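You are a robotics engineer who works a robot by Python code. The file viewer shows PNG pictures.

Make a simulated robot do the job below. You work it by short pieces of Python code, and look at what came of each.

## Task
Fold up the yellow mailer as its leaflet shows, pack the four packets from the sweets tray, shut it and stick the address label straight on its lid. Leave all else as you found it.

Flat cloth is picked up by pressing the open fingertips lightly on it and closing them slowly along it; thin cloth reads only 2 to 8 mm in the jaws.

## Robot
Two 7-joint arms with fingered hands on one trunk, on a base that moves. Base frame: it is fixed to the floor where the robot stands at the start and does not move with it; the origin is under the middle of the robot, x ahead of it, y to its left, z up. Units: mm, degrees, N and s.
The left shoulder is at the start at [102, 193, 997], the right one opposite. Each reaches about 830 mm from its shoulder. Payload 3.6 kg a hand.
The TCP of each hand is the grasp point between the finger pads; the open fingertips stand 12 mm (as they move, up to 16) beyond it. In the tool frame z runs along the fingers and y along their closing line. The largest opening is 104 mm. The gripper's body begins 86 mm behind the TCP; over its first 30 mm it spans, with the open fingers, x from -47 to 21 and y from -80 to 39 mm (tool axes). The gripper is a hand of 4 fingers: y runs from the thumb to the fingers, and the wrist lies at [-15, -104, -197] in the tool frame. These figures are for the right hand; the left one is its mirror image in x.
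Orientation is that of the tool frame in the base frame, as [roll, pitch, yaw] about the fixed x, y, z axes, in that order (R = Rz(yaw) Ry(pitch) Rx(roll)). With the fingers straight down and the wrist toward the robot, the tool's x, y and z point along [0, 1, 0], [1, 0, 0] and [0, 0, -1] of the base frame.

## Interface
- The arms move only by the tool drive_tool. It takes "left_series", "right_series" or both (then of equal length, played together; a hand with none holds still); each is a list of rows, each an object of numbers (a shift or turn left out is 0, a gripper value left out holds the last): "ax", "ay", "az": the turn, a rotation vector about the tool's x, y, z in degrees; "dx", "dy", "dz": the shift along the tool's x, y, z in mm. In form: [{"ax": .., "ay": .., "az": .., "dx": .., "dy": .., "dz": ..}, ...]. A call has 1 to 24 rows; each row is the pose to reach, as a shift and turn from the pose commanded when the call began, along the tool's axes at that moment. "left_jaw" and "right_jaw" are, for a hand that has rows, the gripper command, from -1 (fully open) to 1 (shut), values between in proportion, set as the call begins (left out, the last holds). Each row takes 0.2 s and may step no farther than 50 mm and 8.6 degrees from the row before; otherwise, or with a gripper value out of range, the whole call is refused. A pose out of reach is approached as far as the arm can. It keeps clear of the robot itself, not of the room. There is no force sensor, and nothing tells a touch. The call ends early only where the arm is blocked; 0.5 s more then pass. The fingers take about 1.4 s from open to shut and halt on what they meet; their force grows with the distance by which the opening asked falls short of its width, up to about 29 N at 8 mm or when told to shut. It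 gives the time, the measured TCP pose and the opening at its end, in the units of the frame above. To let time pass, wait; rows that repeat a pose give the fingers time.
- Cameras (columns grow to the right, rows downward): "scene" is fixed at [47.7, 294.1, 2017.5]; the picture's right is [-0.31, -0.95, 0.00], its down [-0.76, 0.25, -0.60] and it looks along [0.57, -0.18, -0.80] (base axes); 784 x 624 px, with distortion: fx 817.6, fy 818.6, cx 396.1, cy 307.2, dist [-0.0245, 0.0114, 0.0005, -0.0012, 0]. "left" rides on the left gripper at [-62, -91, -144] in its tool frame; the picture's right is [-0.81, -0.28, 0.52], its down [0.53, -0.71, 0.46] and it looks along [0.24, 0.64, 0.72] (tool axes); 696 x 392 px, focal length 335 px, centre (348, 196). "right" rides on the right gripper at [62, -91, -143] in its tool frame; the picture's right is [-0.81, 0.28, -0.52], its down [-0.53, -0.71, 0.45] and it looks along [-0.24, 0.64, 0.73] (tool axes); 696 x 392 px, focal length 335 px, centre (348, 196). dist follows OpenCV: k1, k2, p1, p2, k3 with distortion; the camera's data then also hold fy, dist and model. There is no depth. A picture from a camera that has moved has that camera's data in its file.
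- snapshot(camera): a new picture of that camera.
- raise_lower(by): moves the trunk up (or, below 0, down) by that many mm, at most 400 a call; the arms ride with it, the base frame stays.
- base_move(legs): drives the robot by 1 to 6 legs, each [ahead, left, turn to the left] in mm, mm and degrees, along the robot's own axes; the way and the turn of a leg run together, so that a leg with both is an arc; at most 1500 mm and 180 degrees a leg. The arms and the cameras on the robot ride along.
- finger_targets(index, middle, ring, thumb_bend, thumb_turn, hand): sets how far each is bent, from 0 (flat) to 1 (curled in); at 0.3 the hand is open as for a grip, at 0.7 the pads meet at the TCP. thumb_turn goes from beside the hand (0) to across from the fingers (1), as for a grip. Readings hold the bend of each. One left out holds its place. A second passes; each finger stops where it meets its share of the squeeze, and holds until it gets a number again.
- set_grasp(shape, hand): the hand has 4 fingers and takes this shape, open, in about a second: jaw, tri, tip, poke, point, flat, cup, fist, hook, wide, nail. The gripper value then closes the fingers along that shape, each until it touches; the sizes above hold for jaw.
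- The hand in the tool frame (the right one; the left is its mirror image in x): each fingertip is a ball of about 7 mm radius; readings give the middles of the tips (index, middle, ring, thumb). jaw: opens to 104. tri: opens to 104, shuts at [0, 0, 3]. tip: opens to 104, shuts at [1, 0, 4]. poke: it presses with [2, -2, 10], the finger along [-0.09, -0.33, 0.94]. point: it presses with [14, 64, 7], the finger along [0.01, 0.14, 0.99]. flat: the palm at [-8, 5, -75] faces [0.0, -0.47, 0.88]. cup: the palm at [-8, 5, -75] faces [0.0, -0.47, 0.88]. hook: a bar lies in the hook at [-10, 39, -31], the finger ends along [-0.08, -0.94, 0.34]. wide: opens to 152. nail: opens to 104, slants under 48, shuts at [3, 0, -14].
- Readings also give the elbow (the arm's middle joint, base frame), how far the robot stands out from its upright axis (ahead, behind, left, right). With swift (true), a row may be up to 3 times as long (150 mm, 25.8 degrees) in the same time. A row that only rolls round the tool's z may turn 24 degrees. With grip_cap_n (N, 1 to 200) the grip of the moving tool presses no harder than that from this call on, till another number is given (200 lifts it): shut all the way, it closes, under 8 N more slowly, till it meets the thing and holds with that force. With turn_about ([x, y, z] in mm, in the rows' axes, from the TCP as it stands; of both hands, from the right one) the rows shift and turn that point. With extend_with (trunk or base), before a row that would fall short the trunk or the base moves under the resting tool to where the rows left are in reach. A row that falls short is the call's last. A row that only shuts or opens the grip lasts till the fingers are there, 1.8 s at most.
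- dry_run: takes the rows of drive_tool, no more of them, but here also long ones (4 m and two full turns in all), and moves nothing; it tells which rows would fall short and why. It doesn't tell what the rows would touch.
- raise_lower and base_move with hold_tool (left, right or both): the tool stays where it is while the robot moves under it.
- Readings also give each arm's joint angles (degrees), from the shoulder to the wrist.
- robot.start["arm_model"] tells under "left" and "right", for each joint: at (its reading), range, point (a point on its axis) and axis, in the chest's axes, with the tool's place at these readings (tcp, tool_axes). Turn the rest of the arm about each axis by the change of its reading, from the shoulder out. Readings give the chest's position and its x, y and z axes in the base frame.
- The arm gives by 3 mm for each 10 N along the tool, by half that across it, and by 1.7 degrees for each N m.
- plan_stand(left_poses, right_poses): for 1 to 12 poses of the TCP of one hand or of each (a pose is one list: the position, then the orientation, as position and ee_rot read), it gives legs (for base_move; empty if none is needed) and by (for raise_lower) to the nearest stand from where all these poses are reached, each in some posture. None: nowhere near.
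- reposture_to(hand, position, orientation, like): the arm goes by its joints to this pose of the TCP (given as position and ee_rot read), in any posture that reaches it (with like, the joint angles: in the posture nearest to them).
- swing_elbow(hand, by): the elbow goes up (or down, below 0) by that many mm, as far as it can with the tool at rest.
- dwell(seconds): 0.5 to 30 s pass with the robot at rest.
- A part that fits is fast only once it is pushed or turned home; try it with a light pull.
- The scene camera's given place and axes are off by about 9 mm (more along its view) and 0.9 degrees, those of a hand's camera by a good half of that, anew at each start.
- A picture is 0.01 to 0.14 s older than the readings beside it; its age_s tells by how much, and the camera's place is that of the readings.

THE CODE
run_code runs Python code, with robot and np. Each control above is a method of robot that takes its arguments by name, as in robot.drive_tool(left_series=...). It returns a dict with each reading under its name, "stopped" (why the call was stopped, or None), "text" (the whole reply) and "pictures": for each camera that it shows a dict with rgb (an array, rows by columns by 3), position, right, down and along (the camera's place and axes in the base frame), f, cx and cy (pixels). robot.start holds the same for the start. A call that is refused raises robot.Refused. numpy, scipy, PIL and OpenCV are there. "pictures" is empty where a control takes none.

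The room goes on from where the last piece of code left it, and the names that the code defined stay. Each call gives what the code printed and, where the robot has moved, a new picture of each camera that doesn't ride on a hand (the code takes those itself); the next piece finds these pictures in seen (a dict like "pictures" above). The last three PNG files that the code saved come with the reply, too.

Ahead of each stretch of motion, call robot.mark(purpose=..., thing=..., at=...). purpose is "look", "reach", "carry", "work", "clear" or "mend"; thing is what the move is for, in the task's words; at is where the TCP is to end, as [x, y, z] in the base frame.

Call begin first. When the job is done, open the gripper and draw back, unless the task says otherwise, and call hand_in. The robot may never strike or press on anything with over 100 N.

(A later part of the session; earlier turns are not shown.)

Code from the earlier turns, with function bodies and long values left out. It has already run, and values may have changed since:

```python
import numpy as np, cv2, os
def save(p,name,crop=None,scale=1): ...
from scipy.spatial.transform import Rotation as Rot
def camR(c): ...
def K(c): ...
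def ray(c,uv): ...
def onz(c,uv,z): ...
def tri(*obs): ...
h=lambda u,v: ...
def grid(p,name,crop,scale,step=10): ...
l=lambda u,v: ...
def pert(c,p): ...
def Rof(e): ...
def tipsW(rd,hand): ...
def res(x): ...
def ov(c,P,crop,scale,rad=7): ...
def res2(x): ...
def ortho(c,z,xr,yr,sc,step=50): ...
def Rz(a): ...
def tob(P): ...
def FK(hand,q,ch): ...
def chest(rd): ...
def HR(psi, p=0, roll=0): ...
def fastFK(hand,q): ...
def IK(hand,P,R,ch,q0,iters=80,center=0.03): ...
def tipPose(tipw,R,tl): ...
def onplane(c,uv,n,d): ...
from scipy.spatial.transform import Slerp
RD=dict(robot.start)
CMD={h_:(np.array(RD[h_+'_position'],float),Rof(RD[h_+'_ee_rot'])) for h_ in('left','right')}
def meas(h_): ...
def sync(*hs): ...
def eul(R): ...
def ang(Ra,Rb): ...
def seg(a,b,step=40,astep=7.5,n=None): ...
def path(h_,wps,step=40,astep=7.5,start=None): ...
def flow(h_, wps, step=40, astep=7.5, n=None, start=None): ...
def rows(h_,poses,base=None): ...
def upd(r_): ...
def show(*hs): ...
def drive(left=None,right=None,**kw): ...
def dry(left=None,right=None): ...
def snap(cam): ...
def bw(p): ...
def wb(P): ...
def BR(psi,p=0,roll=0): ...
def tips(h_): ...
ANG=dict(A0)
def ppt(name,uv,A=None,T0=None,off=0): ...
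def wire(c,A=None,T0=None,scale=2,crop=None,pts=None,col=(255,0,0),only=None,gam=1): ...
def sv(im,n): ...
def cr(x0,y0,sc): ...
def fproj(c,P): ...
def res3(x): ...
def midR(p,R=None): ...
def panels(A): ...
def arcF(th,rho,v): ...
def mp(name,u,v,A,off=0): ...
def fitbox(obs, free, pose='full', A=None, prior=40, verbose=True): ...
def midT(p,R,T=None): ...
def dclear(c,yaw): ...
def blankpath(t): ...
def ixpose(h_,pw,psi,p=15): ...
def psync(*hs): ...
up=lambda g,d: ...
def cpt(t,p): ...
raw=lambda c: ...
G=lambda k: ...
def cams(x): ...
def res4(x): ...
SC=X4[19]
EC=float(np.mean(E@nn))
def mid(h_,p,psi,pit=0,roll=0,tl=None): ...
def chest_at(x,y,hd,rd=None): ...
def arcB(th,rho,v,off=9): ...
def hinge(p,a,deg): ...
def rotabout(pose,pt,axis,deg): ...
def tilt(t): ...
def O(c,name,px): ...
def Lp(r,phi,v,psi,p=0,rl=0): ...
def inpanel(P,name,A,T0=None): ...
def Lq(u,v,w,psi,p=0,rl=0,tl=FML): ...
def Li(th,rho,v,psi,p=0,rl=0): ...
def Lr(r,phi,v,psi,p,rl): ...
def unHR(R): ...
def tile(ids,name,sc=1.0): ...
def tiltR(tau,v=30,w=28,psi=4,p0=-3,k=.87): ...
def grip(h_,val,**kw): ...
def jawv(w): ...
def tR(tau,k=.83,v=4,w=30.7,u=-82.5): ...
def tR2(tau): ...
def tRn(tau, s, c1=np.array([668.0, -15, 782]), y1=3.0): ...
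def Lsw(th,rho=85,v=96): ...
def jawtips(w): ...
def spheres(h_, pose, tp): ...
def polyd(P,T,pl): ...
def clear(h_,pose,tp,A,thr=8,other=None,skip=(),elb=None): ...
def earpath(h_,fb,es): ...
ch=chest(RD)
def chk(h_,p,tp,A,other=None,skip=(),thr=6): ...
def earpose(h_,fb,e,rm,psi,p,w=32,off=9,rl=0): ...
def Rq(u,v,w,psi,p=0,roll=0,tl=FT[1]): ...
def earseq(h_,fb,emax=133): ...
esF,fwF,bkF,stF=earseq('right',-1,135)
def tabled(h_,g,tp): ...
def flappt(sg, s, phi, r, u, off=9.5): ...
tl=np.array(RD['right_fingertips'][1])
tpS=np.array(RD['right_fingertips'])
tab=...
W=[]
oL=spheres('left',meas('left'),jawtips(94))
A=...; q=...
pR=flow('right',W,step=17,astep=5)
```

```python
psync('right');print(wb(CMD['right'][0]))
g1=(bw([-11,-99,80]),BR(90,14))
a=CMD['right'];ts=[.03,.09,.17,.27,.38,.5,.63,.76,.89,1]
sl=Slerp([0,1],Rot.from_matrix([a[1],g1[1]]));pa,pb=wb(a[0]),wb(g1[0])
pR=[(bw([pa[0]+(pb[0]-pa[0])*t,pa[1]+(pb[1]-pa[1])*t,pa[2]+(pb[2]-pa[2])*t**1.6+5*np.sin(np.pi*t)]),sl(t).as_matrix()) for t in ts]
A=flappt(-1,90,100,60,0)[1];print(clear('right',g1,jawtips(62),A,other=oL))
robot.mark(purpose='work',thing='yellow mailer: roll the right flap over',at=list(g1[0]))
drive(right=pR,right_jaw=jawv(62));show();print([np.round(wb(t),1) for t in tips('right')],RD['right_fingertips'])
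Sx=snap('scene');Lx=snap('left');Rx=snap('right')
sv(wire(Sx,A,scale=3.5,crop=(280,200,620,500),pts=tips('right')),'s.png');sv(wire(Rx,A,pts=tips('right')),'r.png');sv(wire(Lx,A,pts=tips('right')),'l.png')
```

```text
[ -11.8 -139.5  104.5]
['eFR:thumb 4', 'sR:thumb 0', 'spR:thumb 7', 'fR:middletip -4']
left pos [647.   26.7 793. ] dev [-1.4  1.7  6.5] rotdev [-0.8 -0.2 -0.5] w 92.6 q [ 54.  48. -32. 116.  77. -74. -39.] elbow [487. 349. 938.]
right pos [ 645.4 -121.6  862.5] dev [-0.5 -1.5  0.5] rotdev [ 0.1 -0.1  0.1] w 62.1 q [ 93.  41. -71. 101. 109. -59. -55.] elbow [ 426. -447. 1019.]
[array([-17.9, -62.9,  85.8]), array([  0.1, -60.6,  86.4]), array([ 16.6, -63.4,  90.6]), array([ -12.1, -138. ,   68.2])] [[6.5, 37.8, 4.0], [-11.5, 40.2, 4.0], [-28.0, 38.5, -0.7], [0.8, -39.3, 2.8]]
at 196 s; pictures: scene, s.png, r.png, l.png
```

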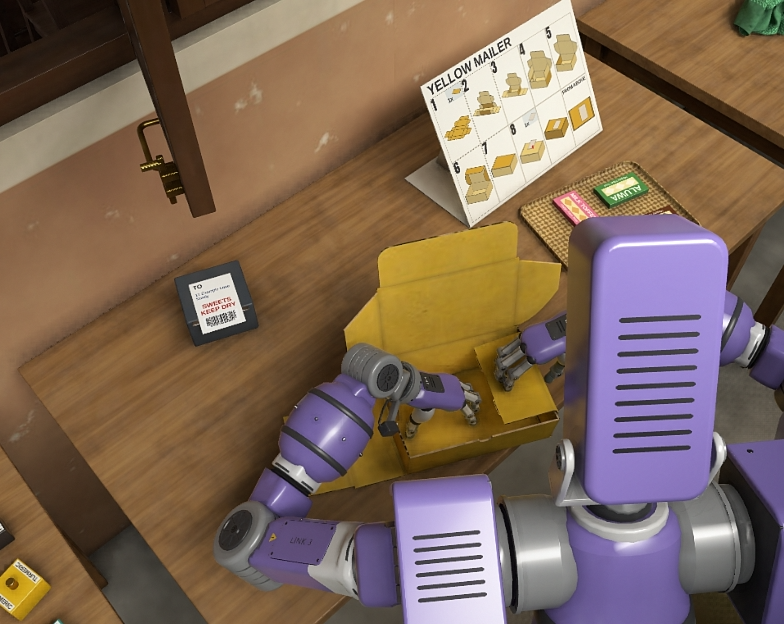

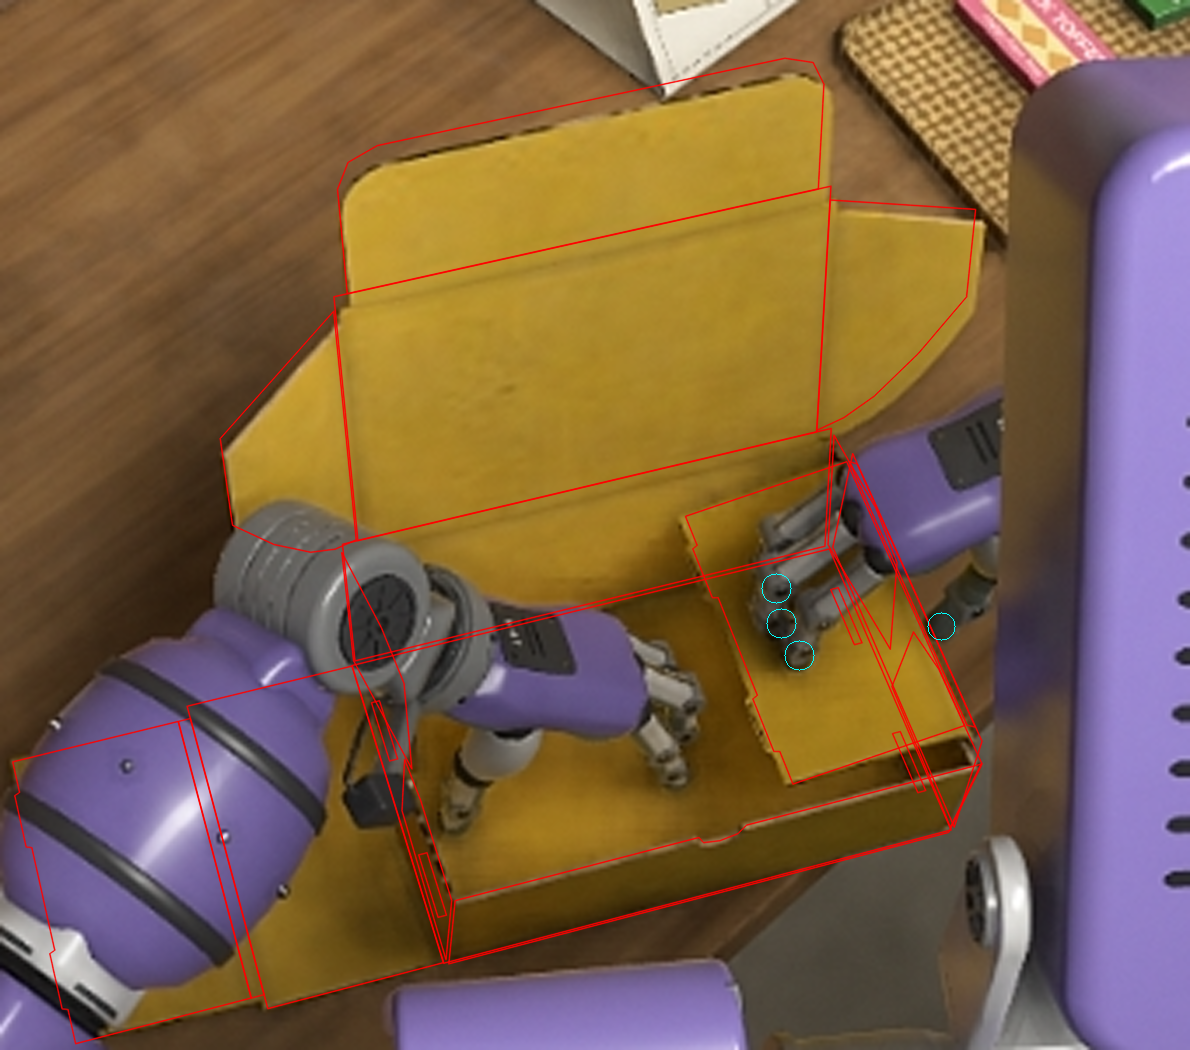

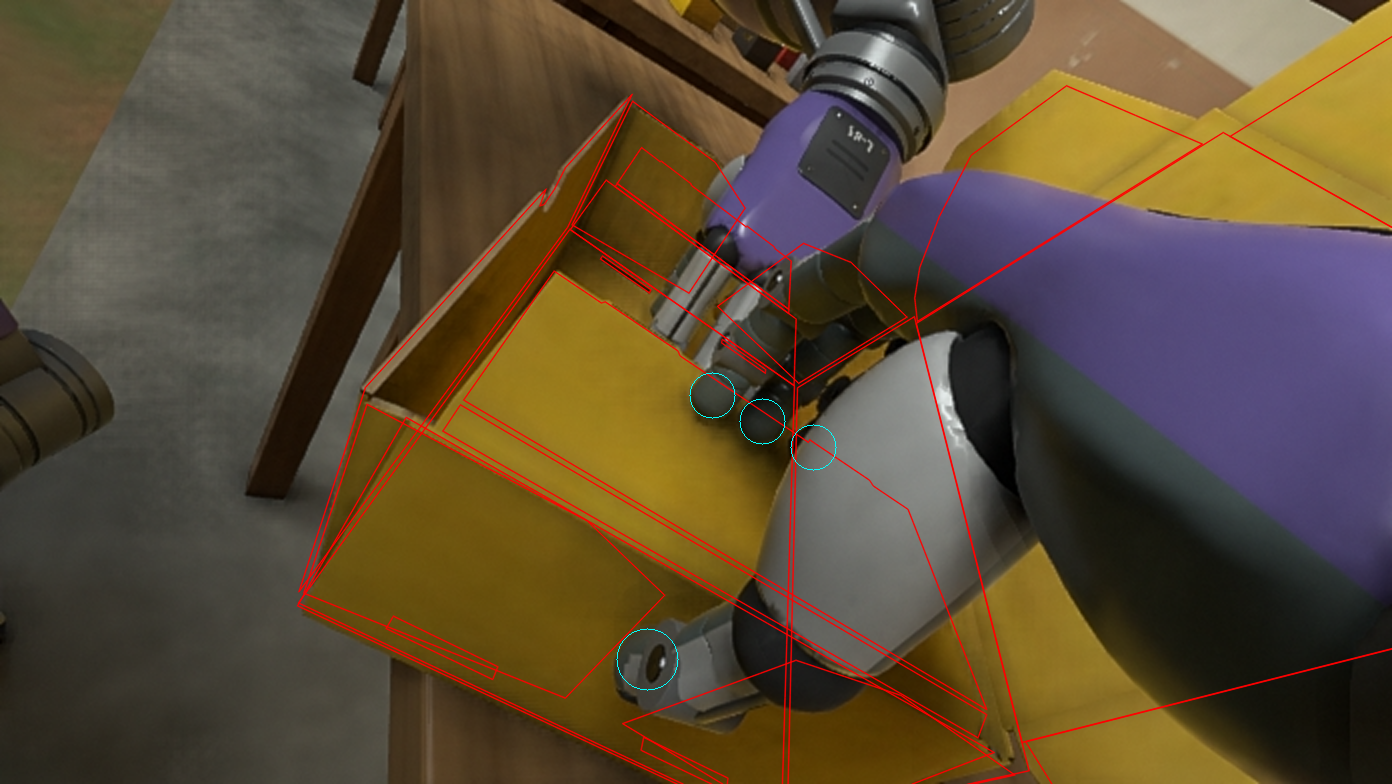

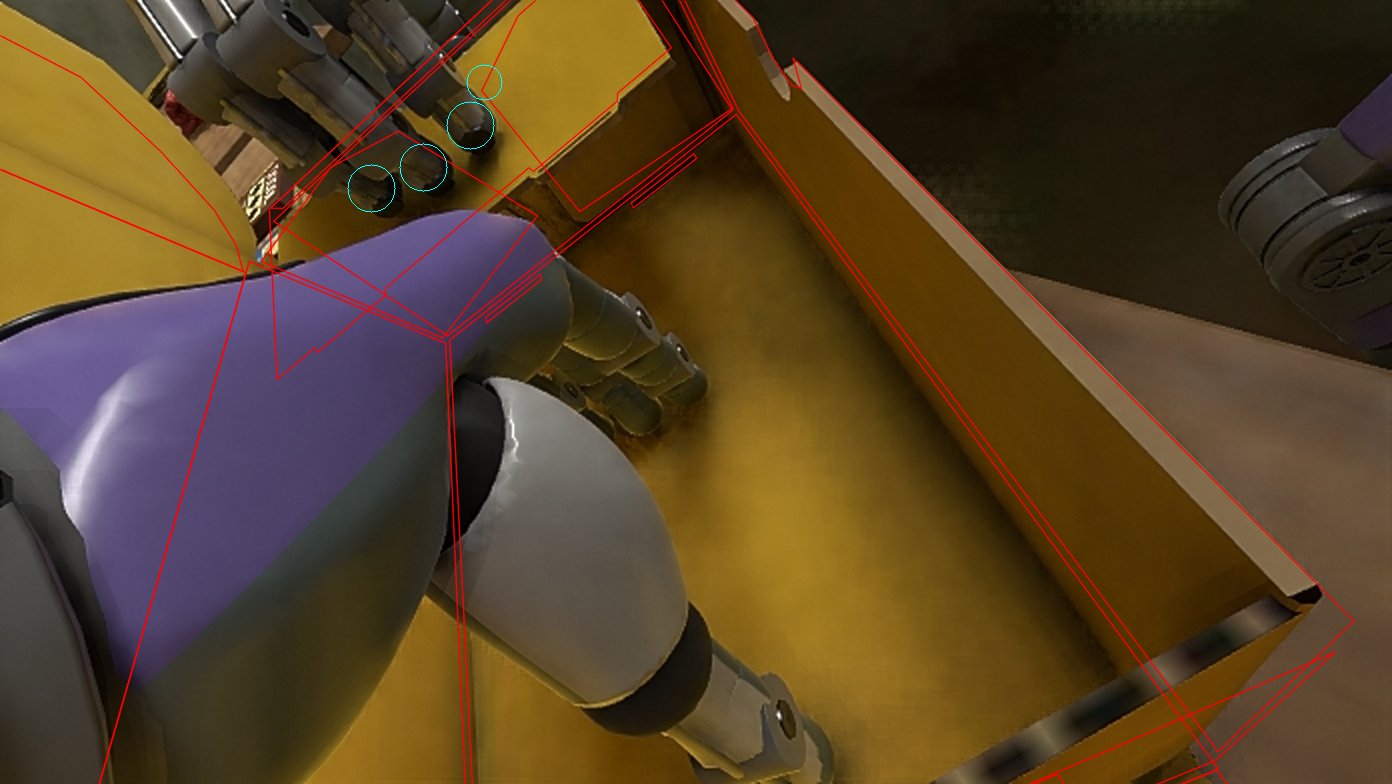

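```python
psync('right')
g2=(bw([-11,-111.5,52]),BR(90,-2));g3=(bw([-11,-122.8,45]),BR(90,0))
robot.mark(purpose='work',thing='yellow mailer: tabs of the right flap into the slots',at=list(g3[0]))
mid_=(bw([-11,-107,68]),BR(90,6))
drive(right=seg(CMD['right'],mid_,n=3)+seg(mid_,g2,n=3),right_jaw=jawv(34));show();print([np.round(wb(t),1) for t in tips('right')])
Lm=snap('left');sv(wire(Lm,flappt(-1,90,147,60,0)[1],pts=tips('right')),'m.png')
drive(right=seg(g2,g3,n=3),right_jaw=1.0);print(RD['right_gripper_width'])
grip('right',1.0);show();print([np.round(wb(t),1) for t in tips('right')])
A=flappt(-1,90,180,60,0)[1];A['B']=82
Sx=snap('scene');Lx=snap('left');Rx=snap('right')
sv(wire(Sx,A,scale=6,crop=(450,320,600,470)),'s.png');save(Lx,'l.png',crop=(180,0,450,200),scale=5)
```

```text
left pos [647.3  26.8 793.1] dev [-1.1  1.8  6.6] rotdev [-0.9 -0.3 -0.5] w 91.5 q [ 54.  48. -32. 116.  77. -74. -39.] elbow [484. 348. 934.]
right pos [ 646.5 -130.2  839.7] dev [1.2 2.4 5.7] rotdev [ 0.7 -0.4  0.2] w 40.4 q [ 99.  37. -78. 102.  96. -64. -43.] elbow [ 449. -433. 1037.]
[array([-16.5, -83.9,  54. ]), array([  1.1, -82.3,  53.8]), array([ 18.7, -86.3,  58.6]), array([ -10.7, -136.2,   56.3])]
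41.8
grip right 42.1 t 199.0
left pos [647.2  27.1 793.1] dev [-1.2  2.1  6.6] rotdev [-0.9 -0.3 -0.5] w 90.9 q [ 54.  48. -32. 116.  77. -74. -39.] elbow [484. 348. 934.]
right pos [ 646.6 -137.2  836.3] dev [1.8 6.6 9.3] rotdev [ 1.5 -0.5  0.4] w 42.1 q [ 97.  39. -76. 101.  99. -63. -48.] elbow [ 440. -439. 1031.]
[array([-15.7, -87.2,  50.5]), array([  0.4, -85.4,  51.4]), array([ 18.1, -88.5,  54.9]), array([ -10.4, -140.2,   51.9])]
at 199 s; pictures: scene, m.png, s.png, l.png
```

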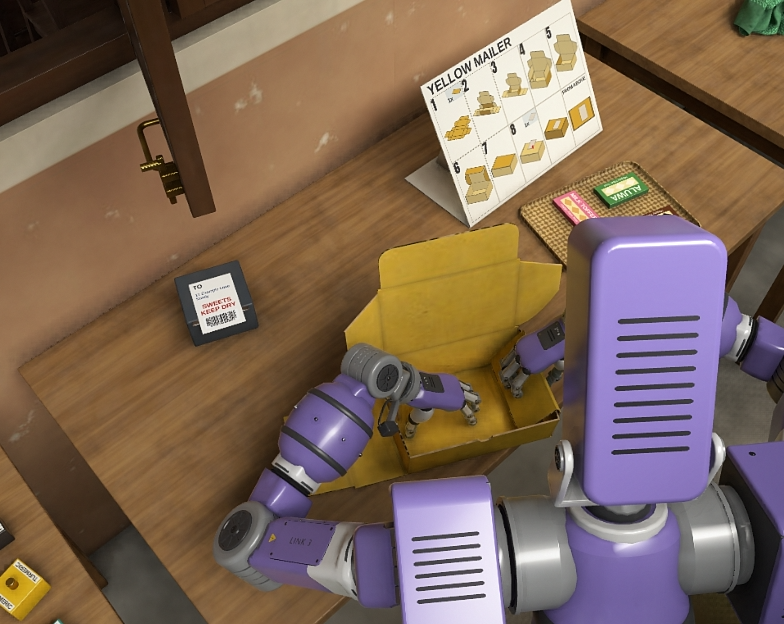

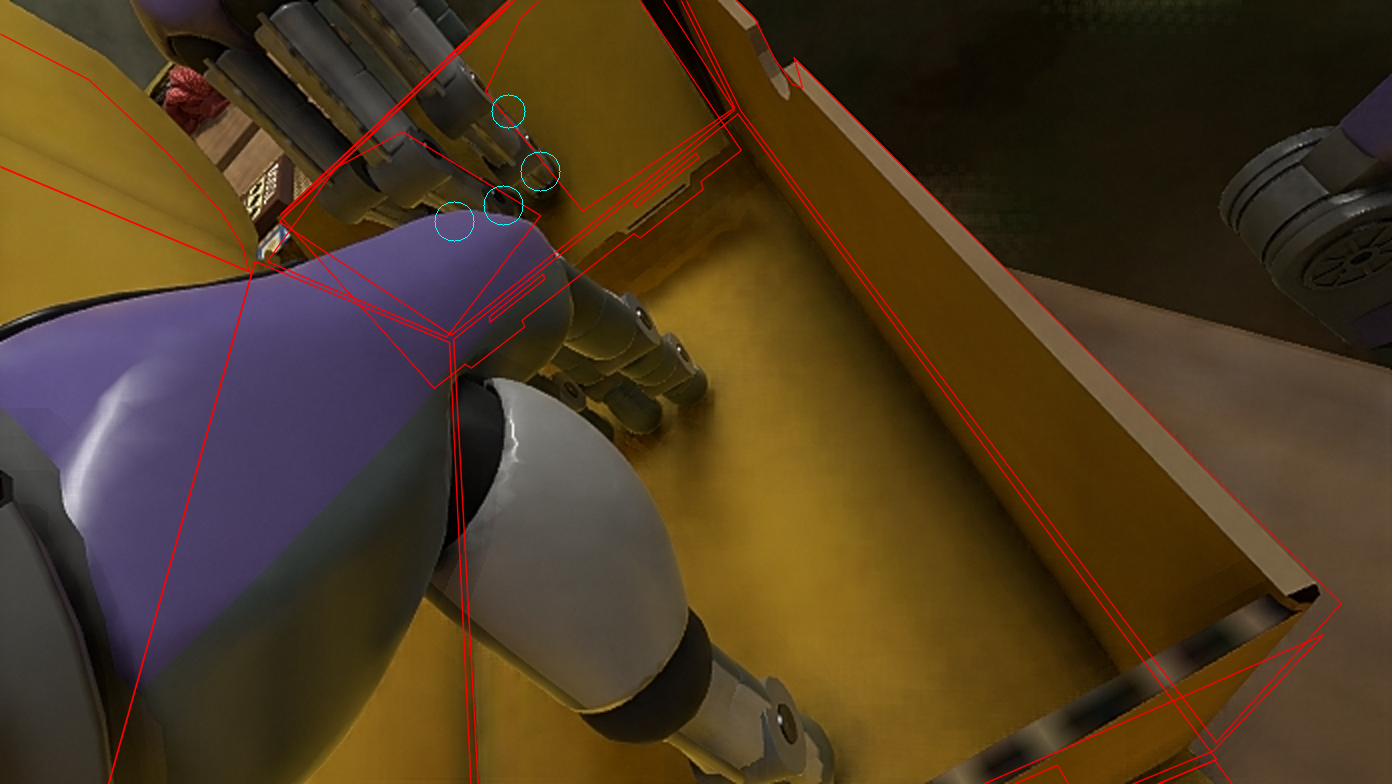

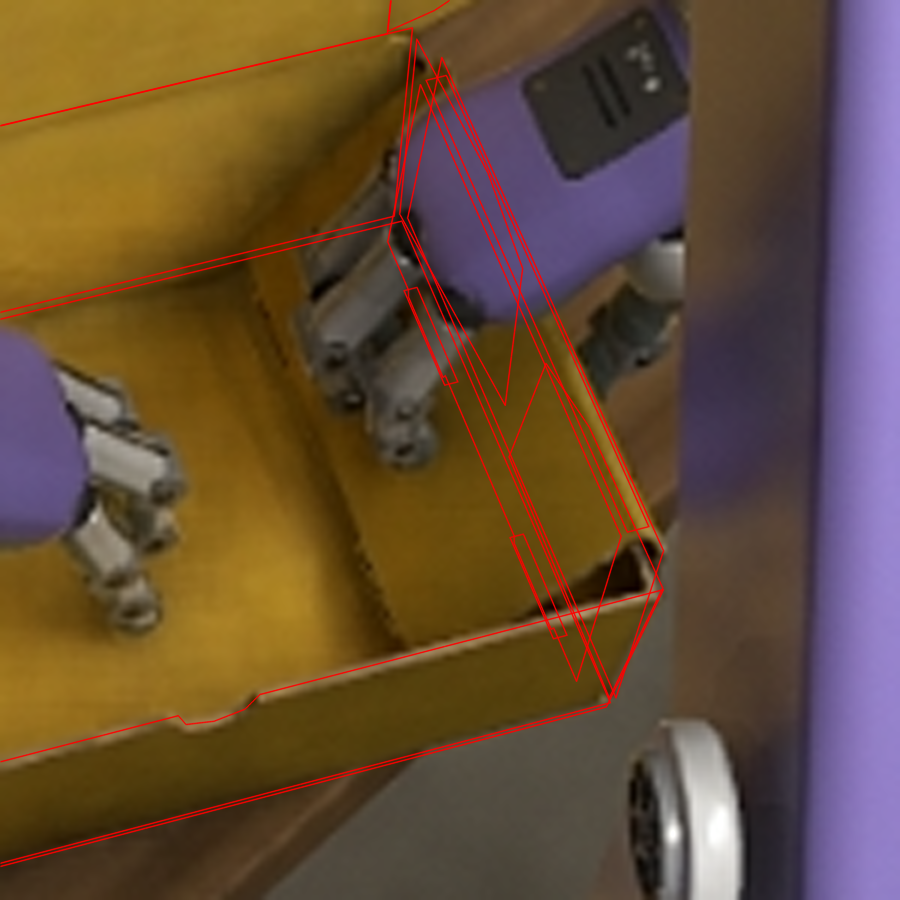

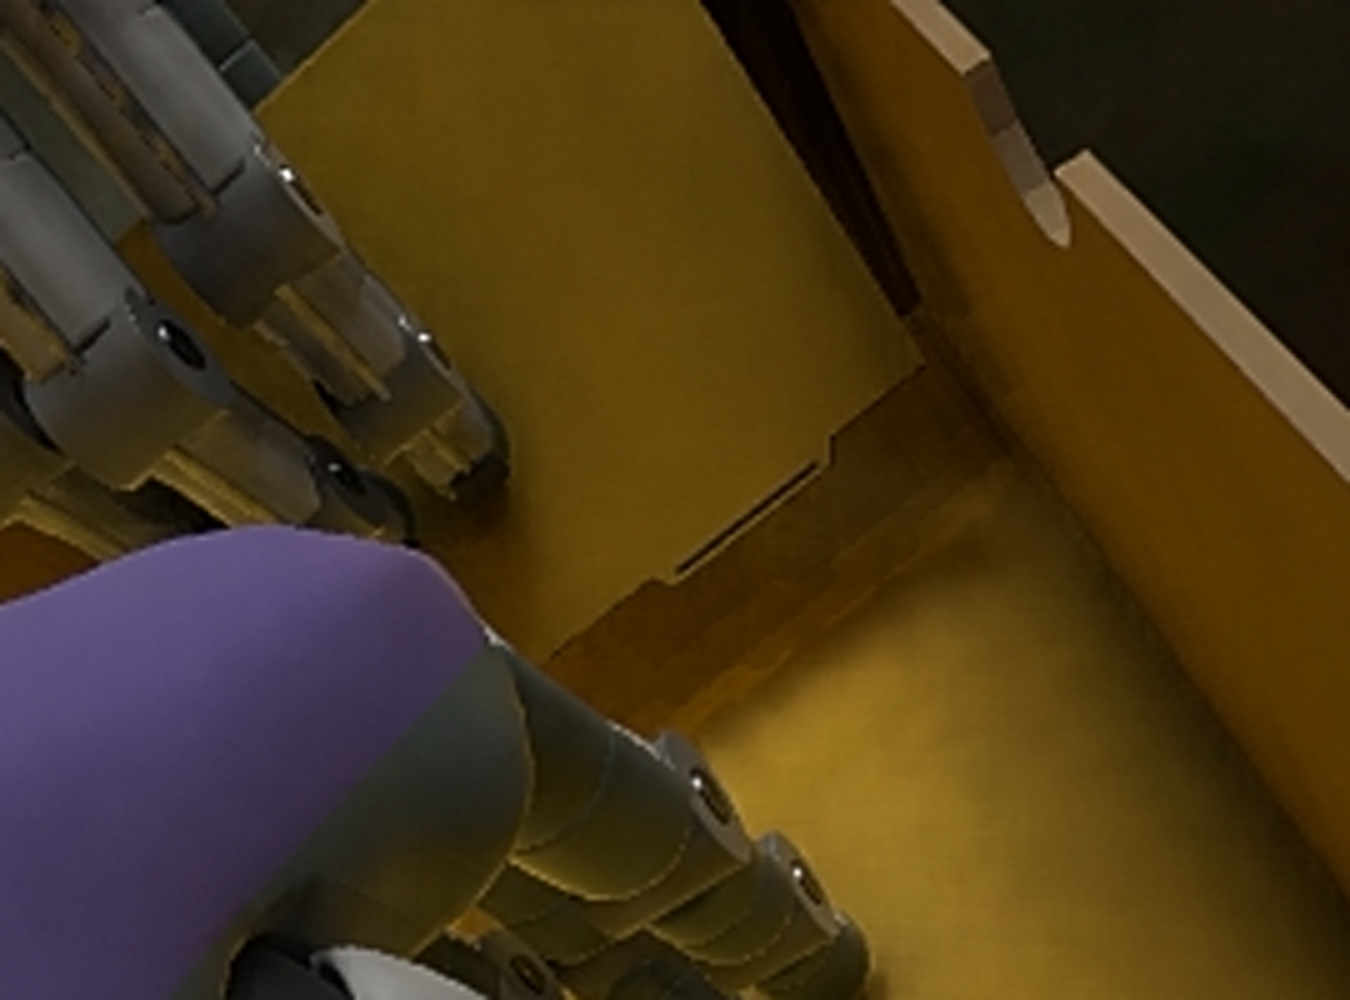

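```python
def gam(im,g=.6): return (255*(im/255.)**g).astype(np.uint8)
save(gam(Rx['rgb'],.7),'r.png',scale=2)
A=flappt(-1,90,143,60,0)[1];A['B']=83;A['F']=85.5
sv(wire(Rx,A,scale=5,crop=(130,150,400,350),gam=.7),'r2.png')
save(gam(Sx['rgb'],.7),'s.png',crop=(480,310,570,450),scale=8)
```

```text
at 199 s; pictures: r.png, r2.png, s.png
```

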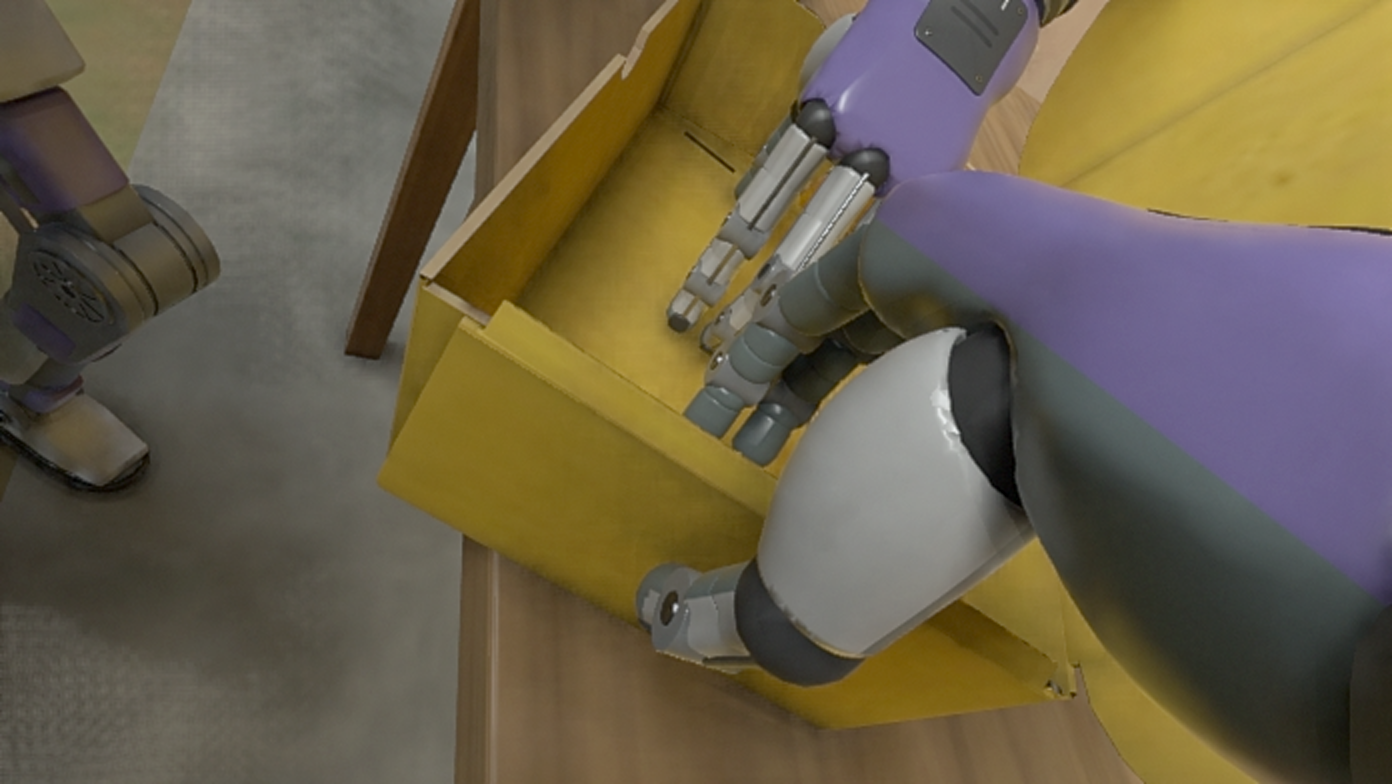

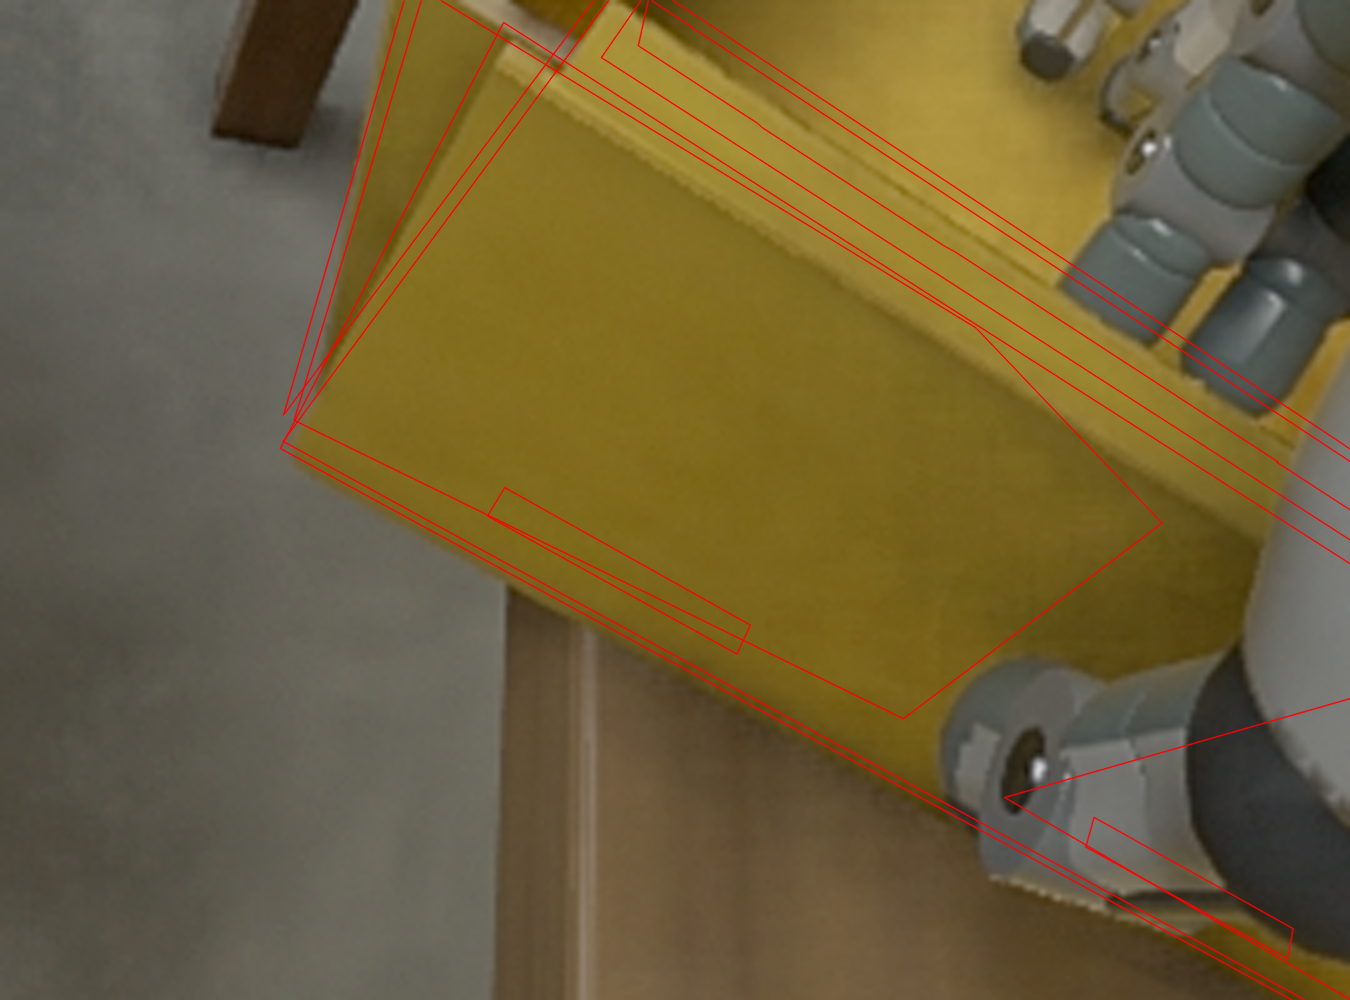

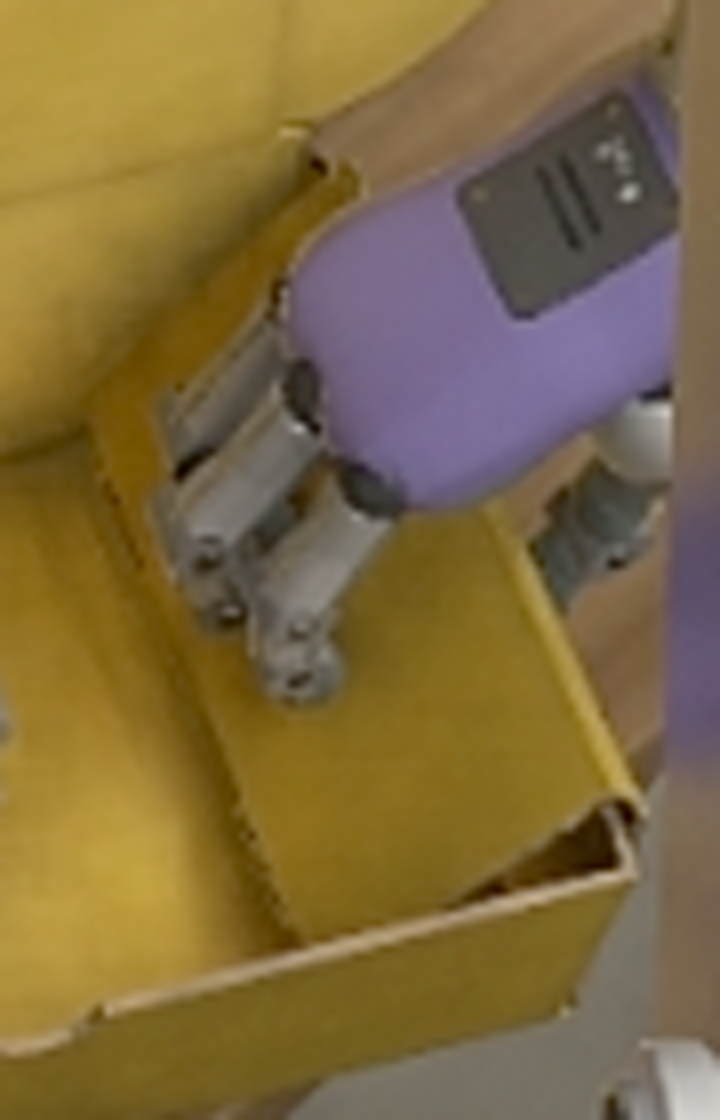

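```python
import inspect
print(SC)
cS=snap('scene');cL=snap('left');cR=snap('right')
save(cS,'S.png',crop=(300,260,620,520),scale=4);save(gam(cL['rgb']),'L.png',scale=2);save(gam(cR['rgb']),'R.png',scale=2)
show()
print(wb(tips('right')));print(wb(tips('left')))
```

```text
1.0113319690748581
left pos [647.2  27.1 793.1] dev [-1.2  2.1  6.6] rotdev [-0.9 -0.3 -0.5] w 90.9 q [ 54.  48. -32. 116.  77. -74. -39.] elbow [484. 348. 934.]
right pos [ 646.6 -137.2  836.3] dev [1.8 6.6 9.3] rotdev [ 1.5 -0.5  0.4] w 42.1 q [ 97.  39. -76. 101.  99. -63. -48.] elbow [ 440. -439. 1031.]
[[ -15.7  -87.2   50.5]
 [   0.4  -85.4   51.4]
 [  18.1  -88.5   54.9]
 [ -10.4 -140.2   51.9]]
[[-23.   -5.9   7.8]
 [ -6.3  -7.7   8.2]
 [ 10.4  -5.9  12. ]
 [-15.6 100.    7.3]]
at 201 s; pictures: S.png, L.png, R.png
```

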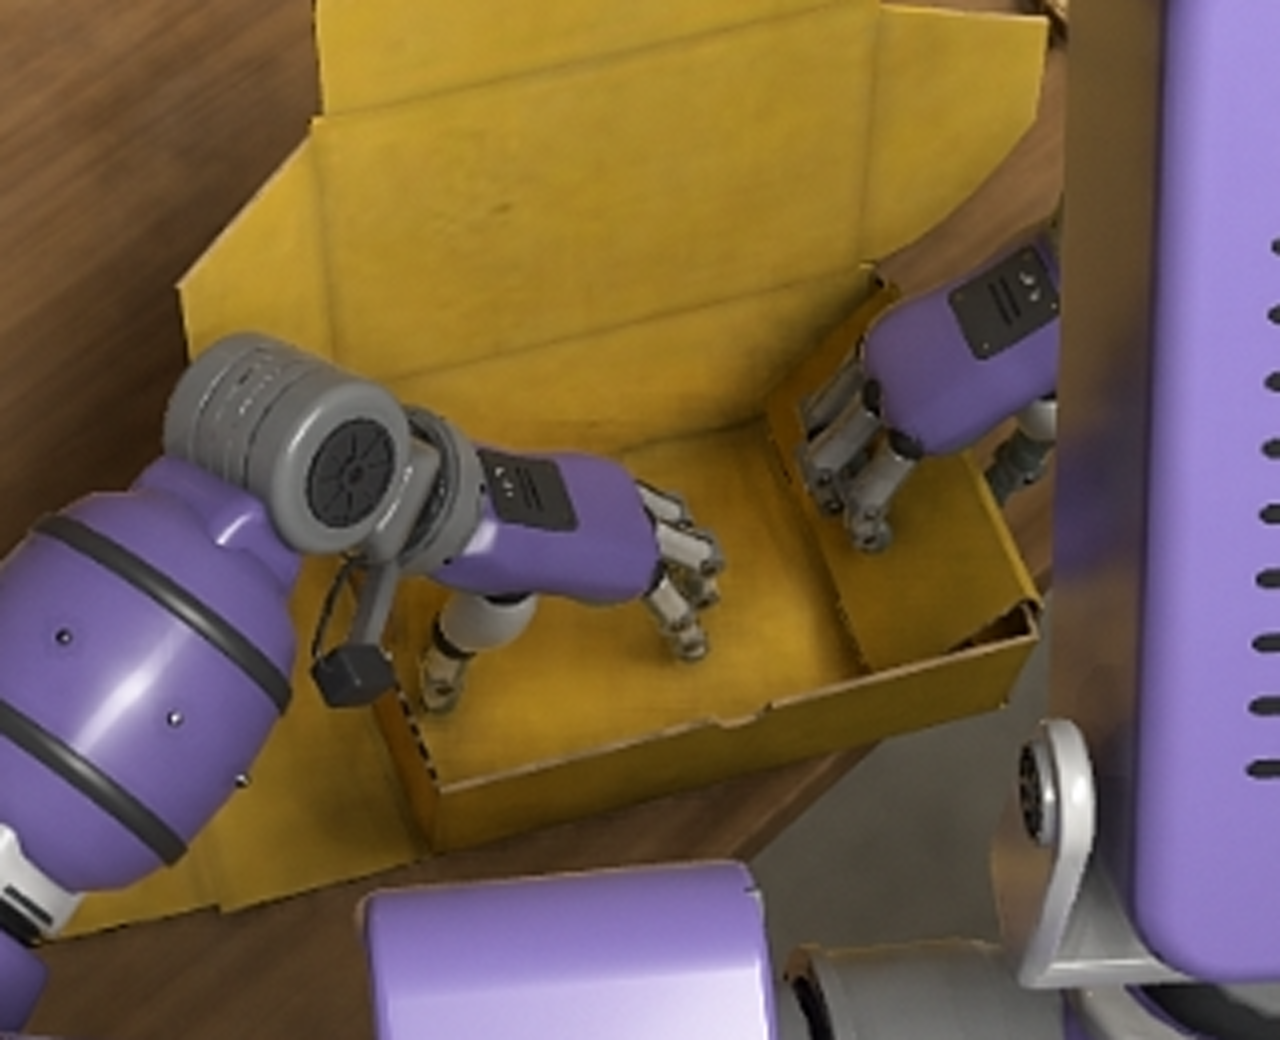

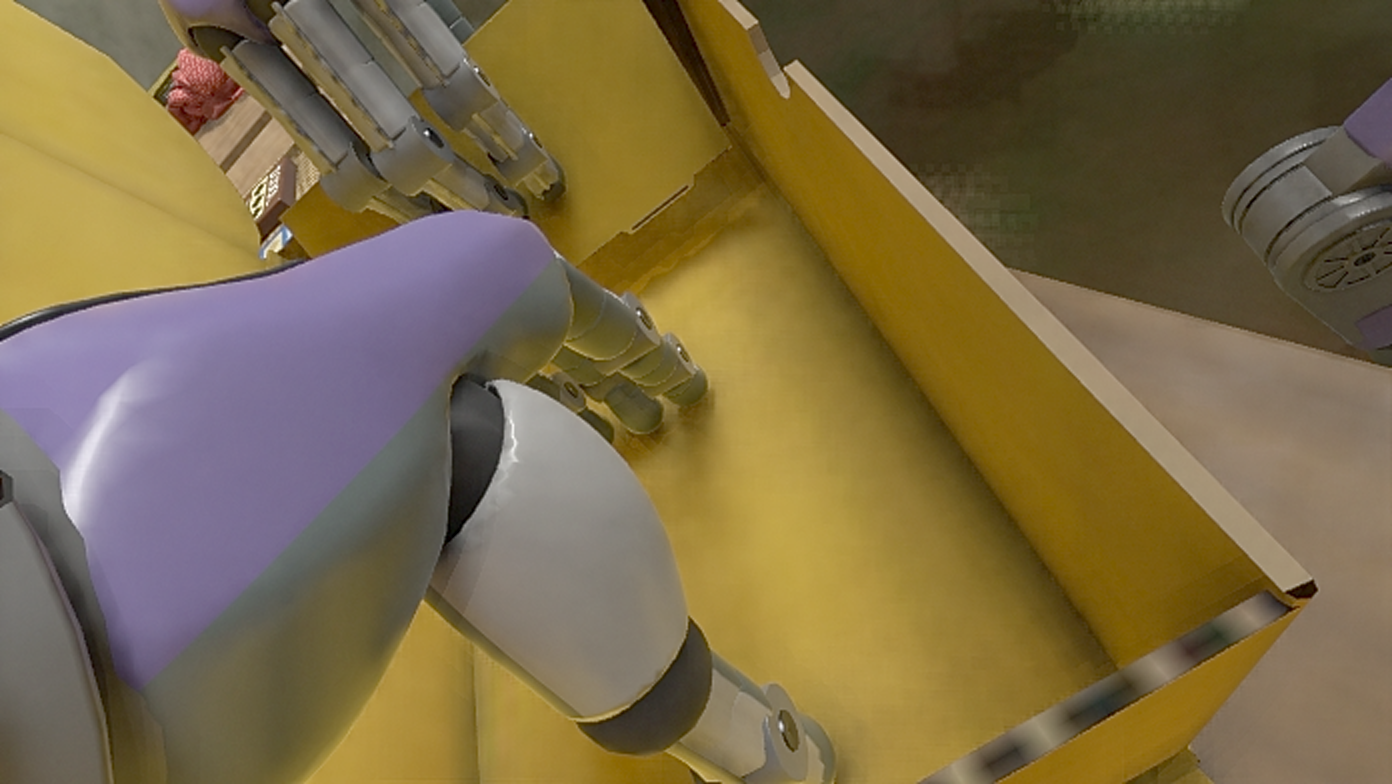

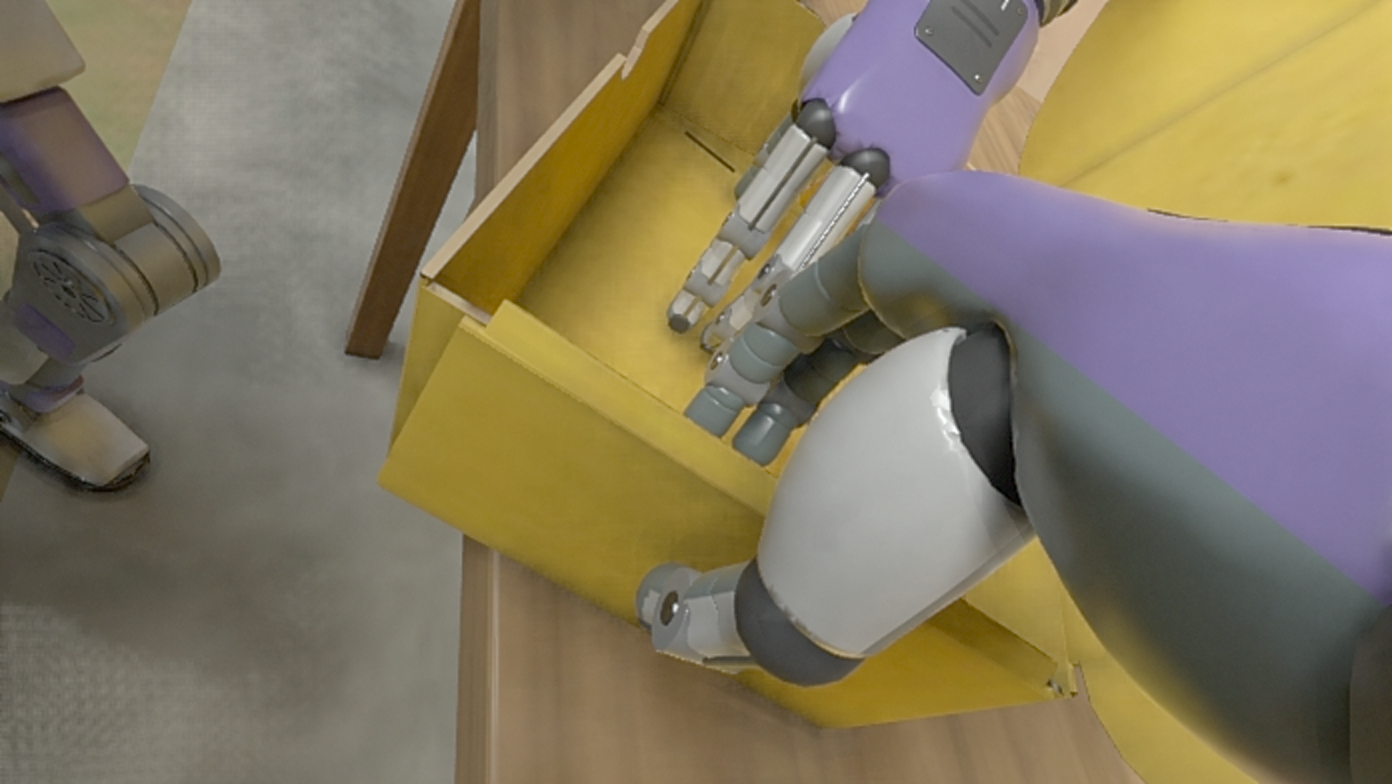

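```python
A=dict(ANG);A.update(B=84,sR=90,p1R=60,p2R=83)
sv(wire(cL,A,scale=5,crop=(230,0,470,170),only=['base','fR','spR','sR','slotRF','slotRB','F']),'L.png')
save(gam(cL['rgb']),'L2.png',crop=(270,20,430,150),scale=8)
sv(wire(cS,A,scale=10,crop=(470,310,580,450),only=['base','fR','spR','sR','eBR','eFR','F','B']),'S.png')
print(wb(cL['position']),wb(cR['position']))
```

```text
[-74.9 130.9 151.5] [ -70.5 -208.   187.1]
at 201 s; pictures: L.png, L2.png, S.png
```

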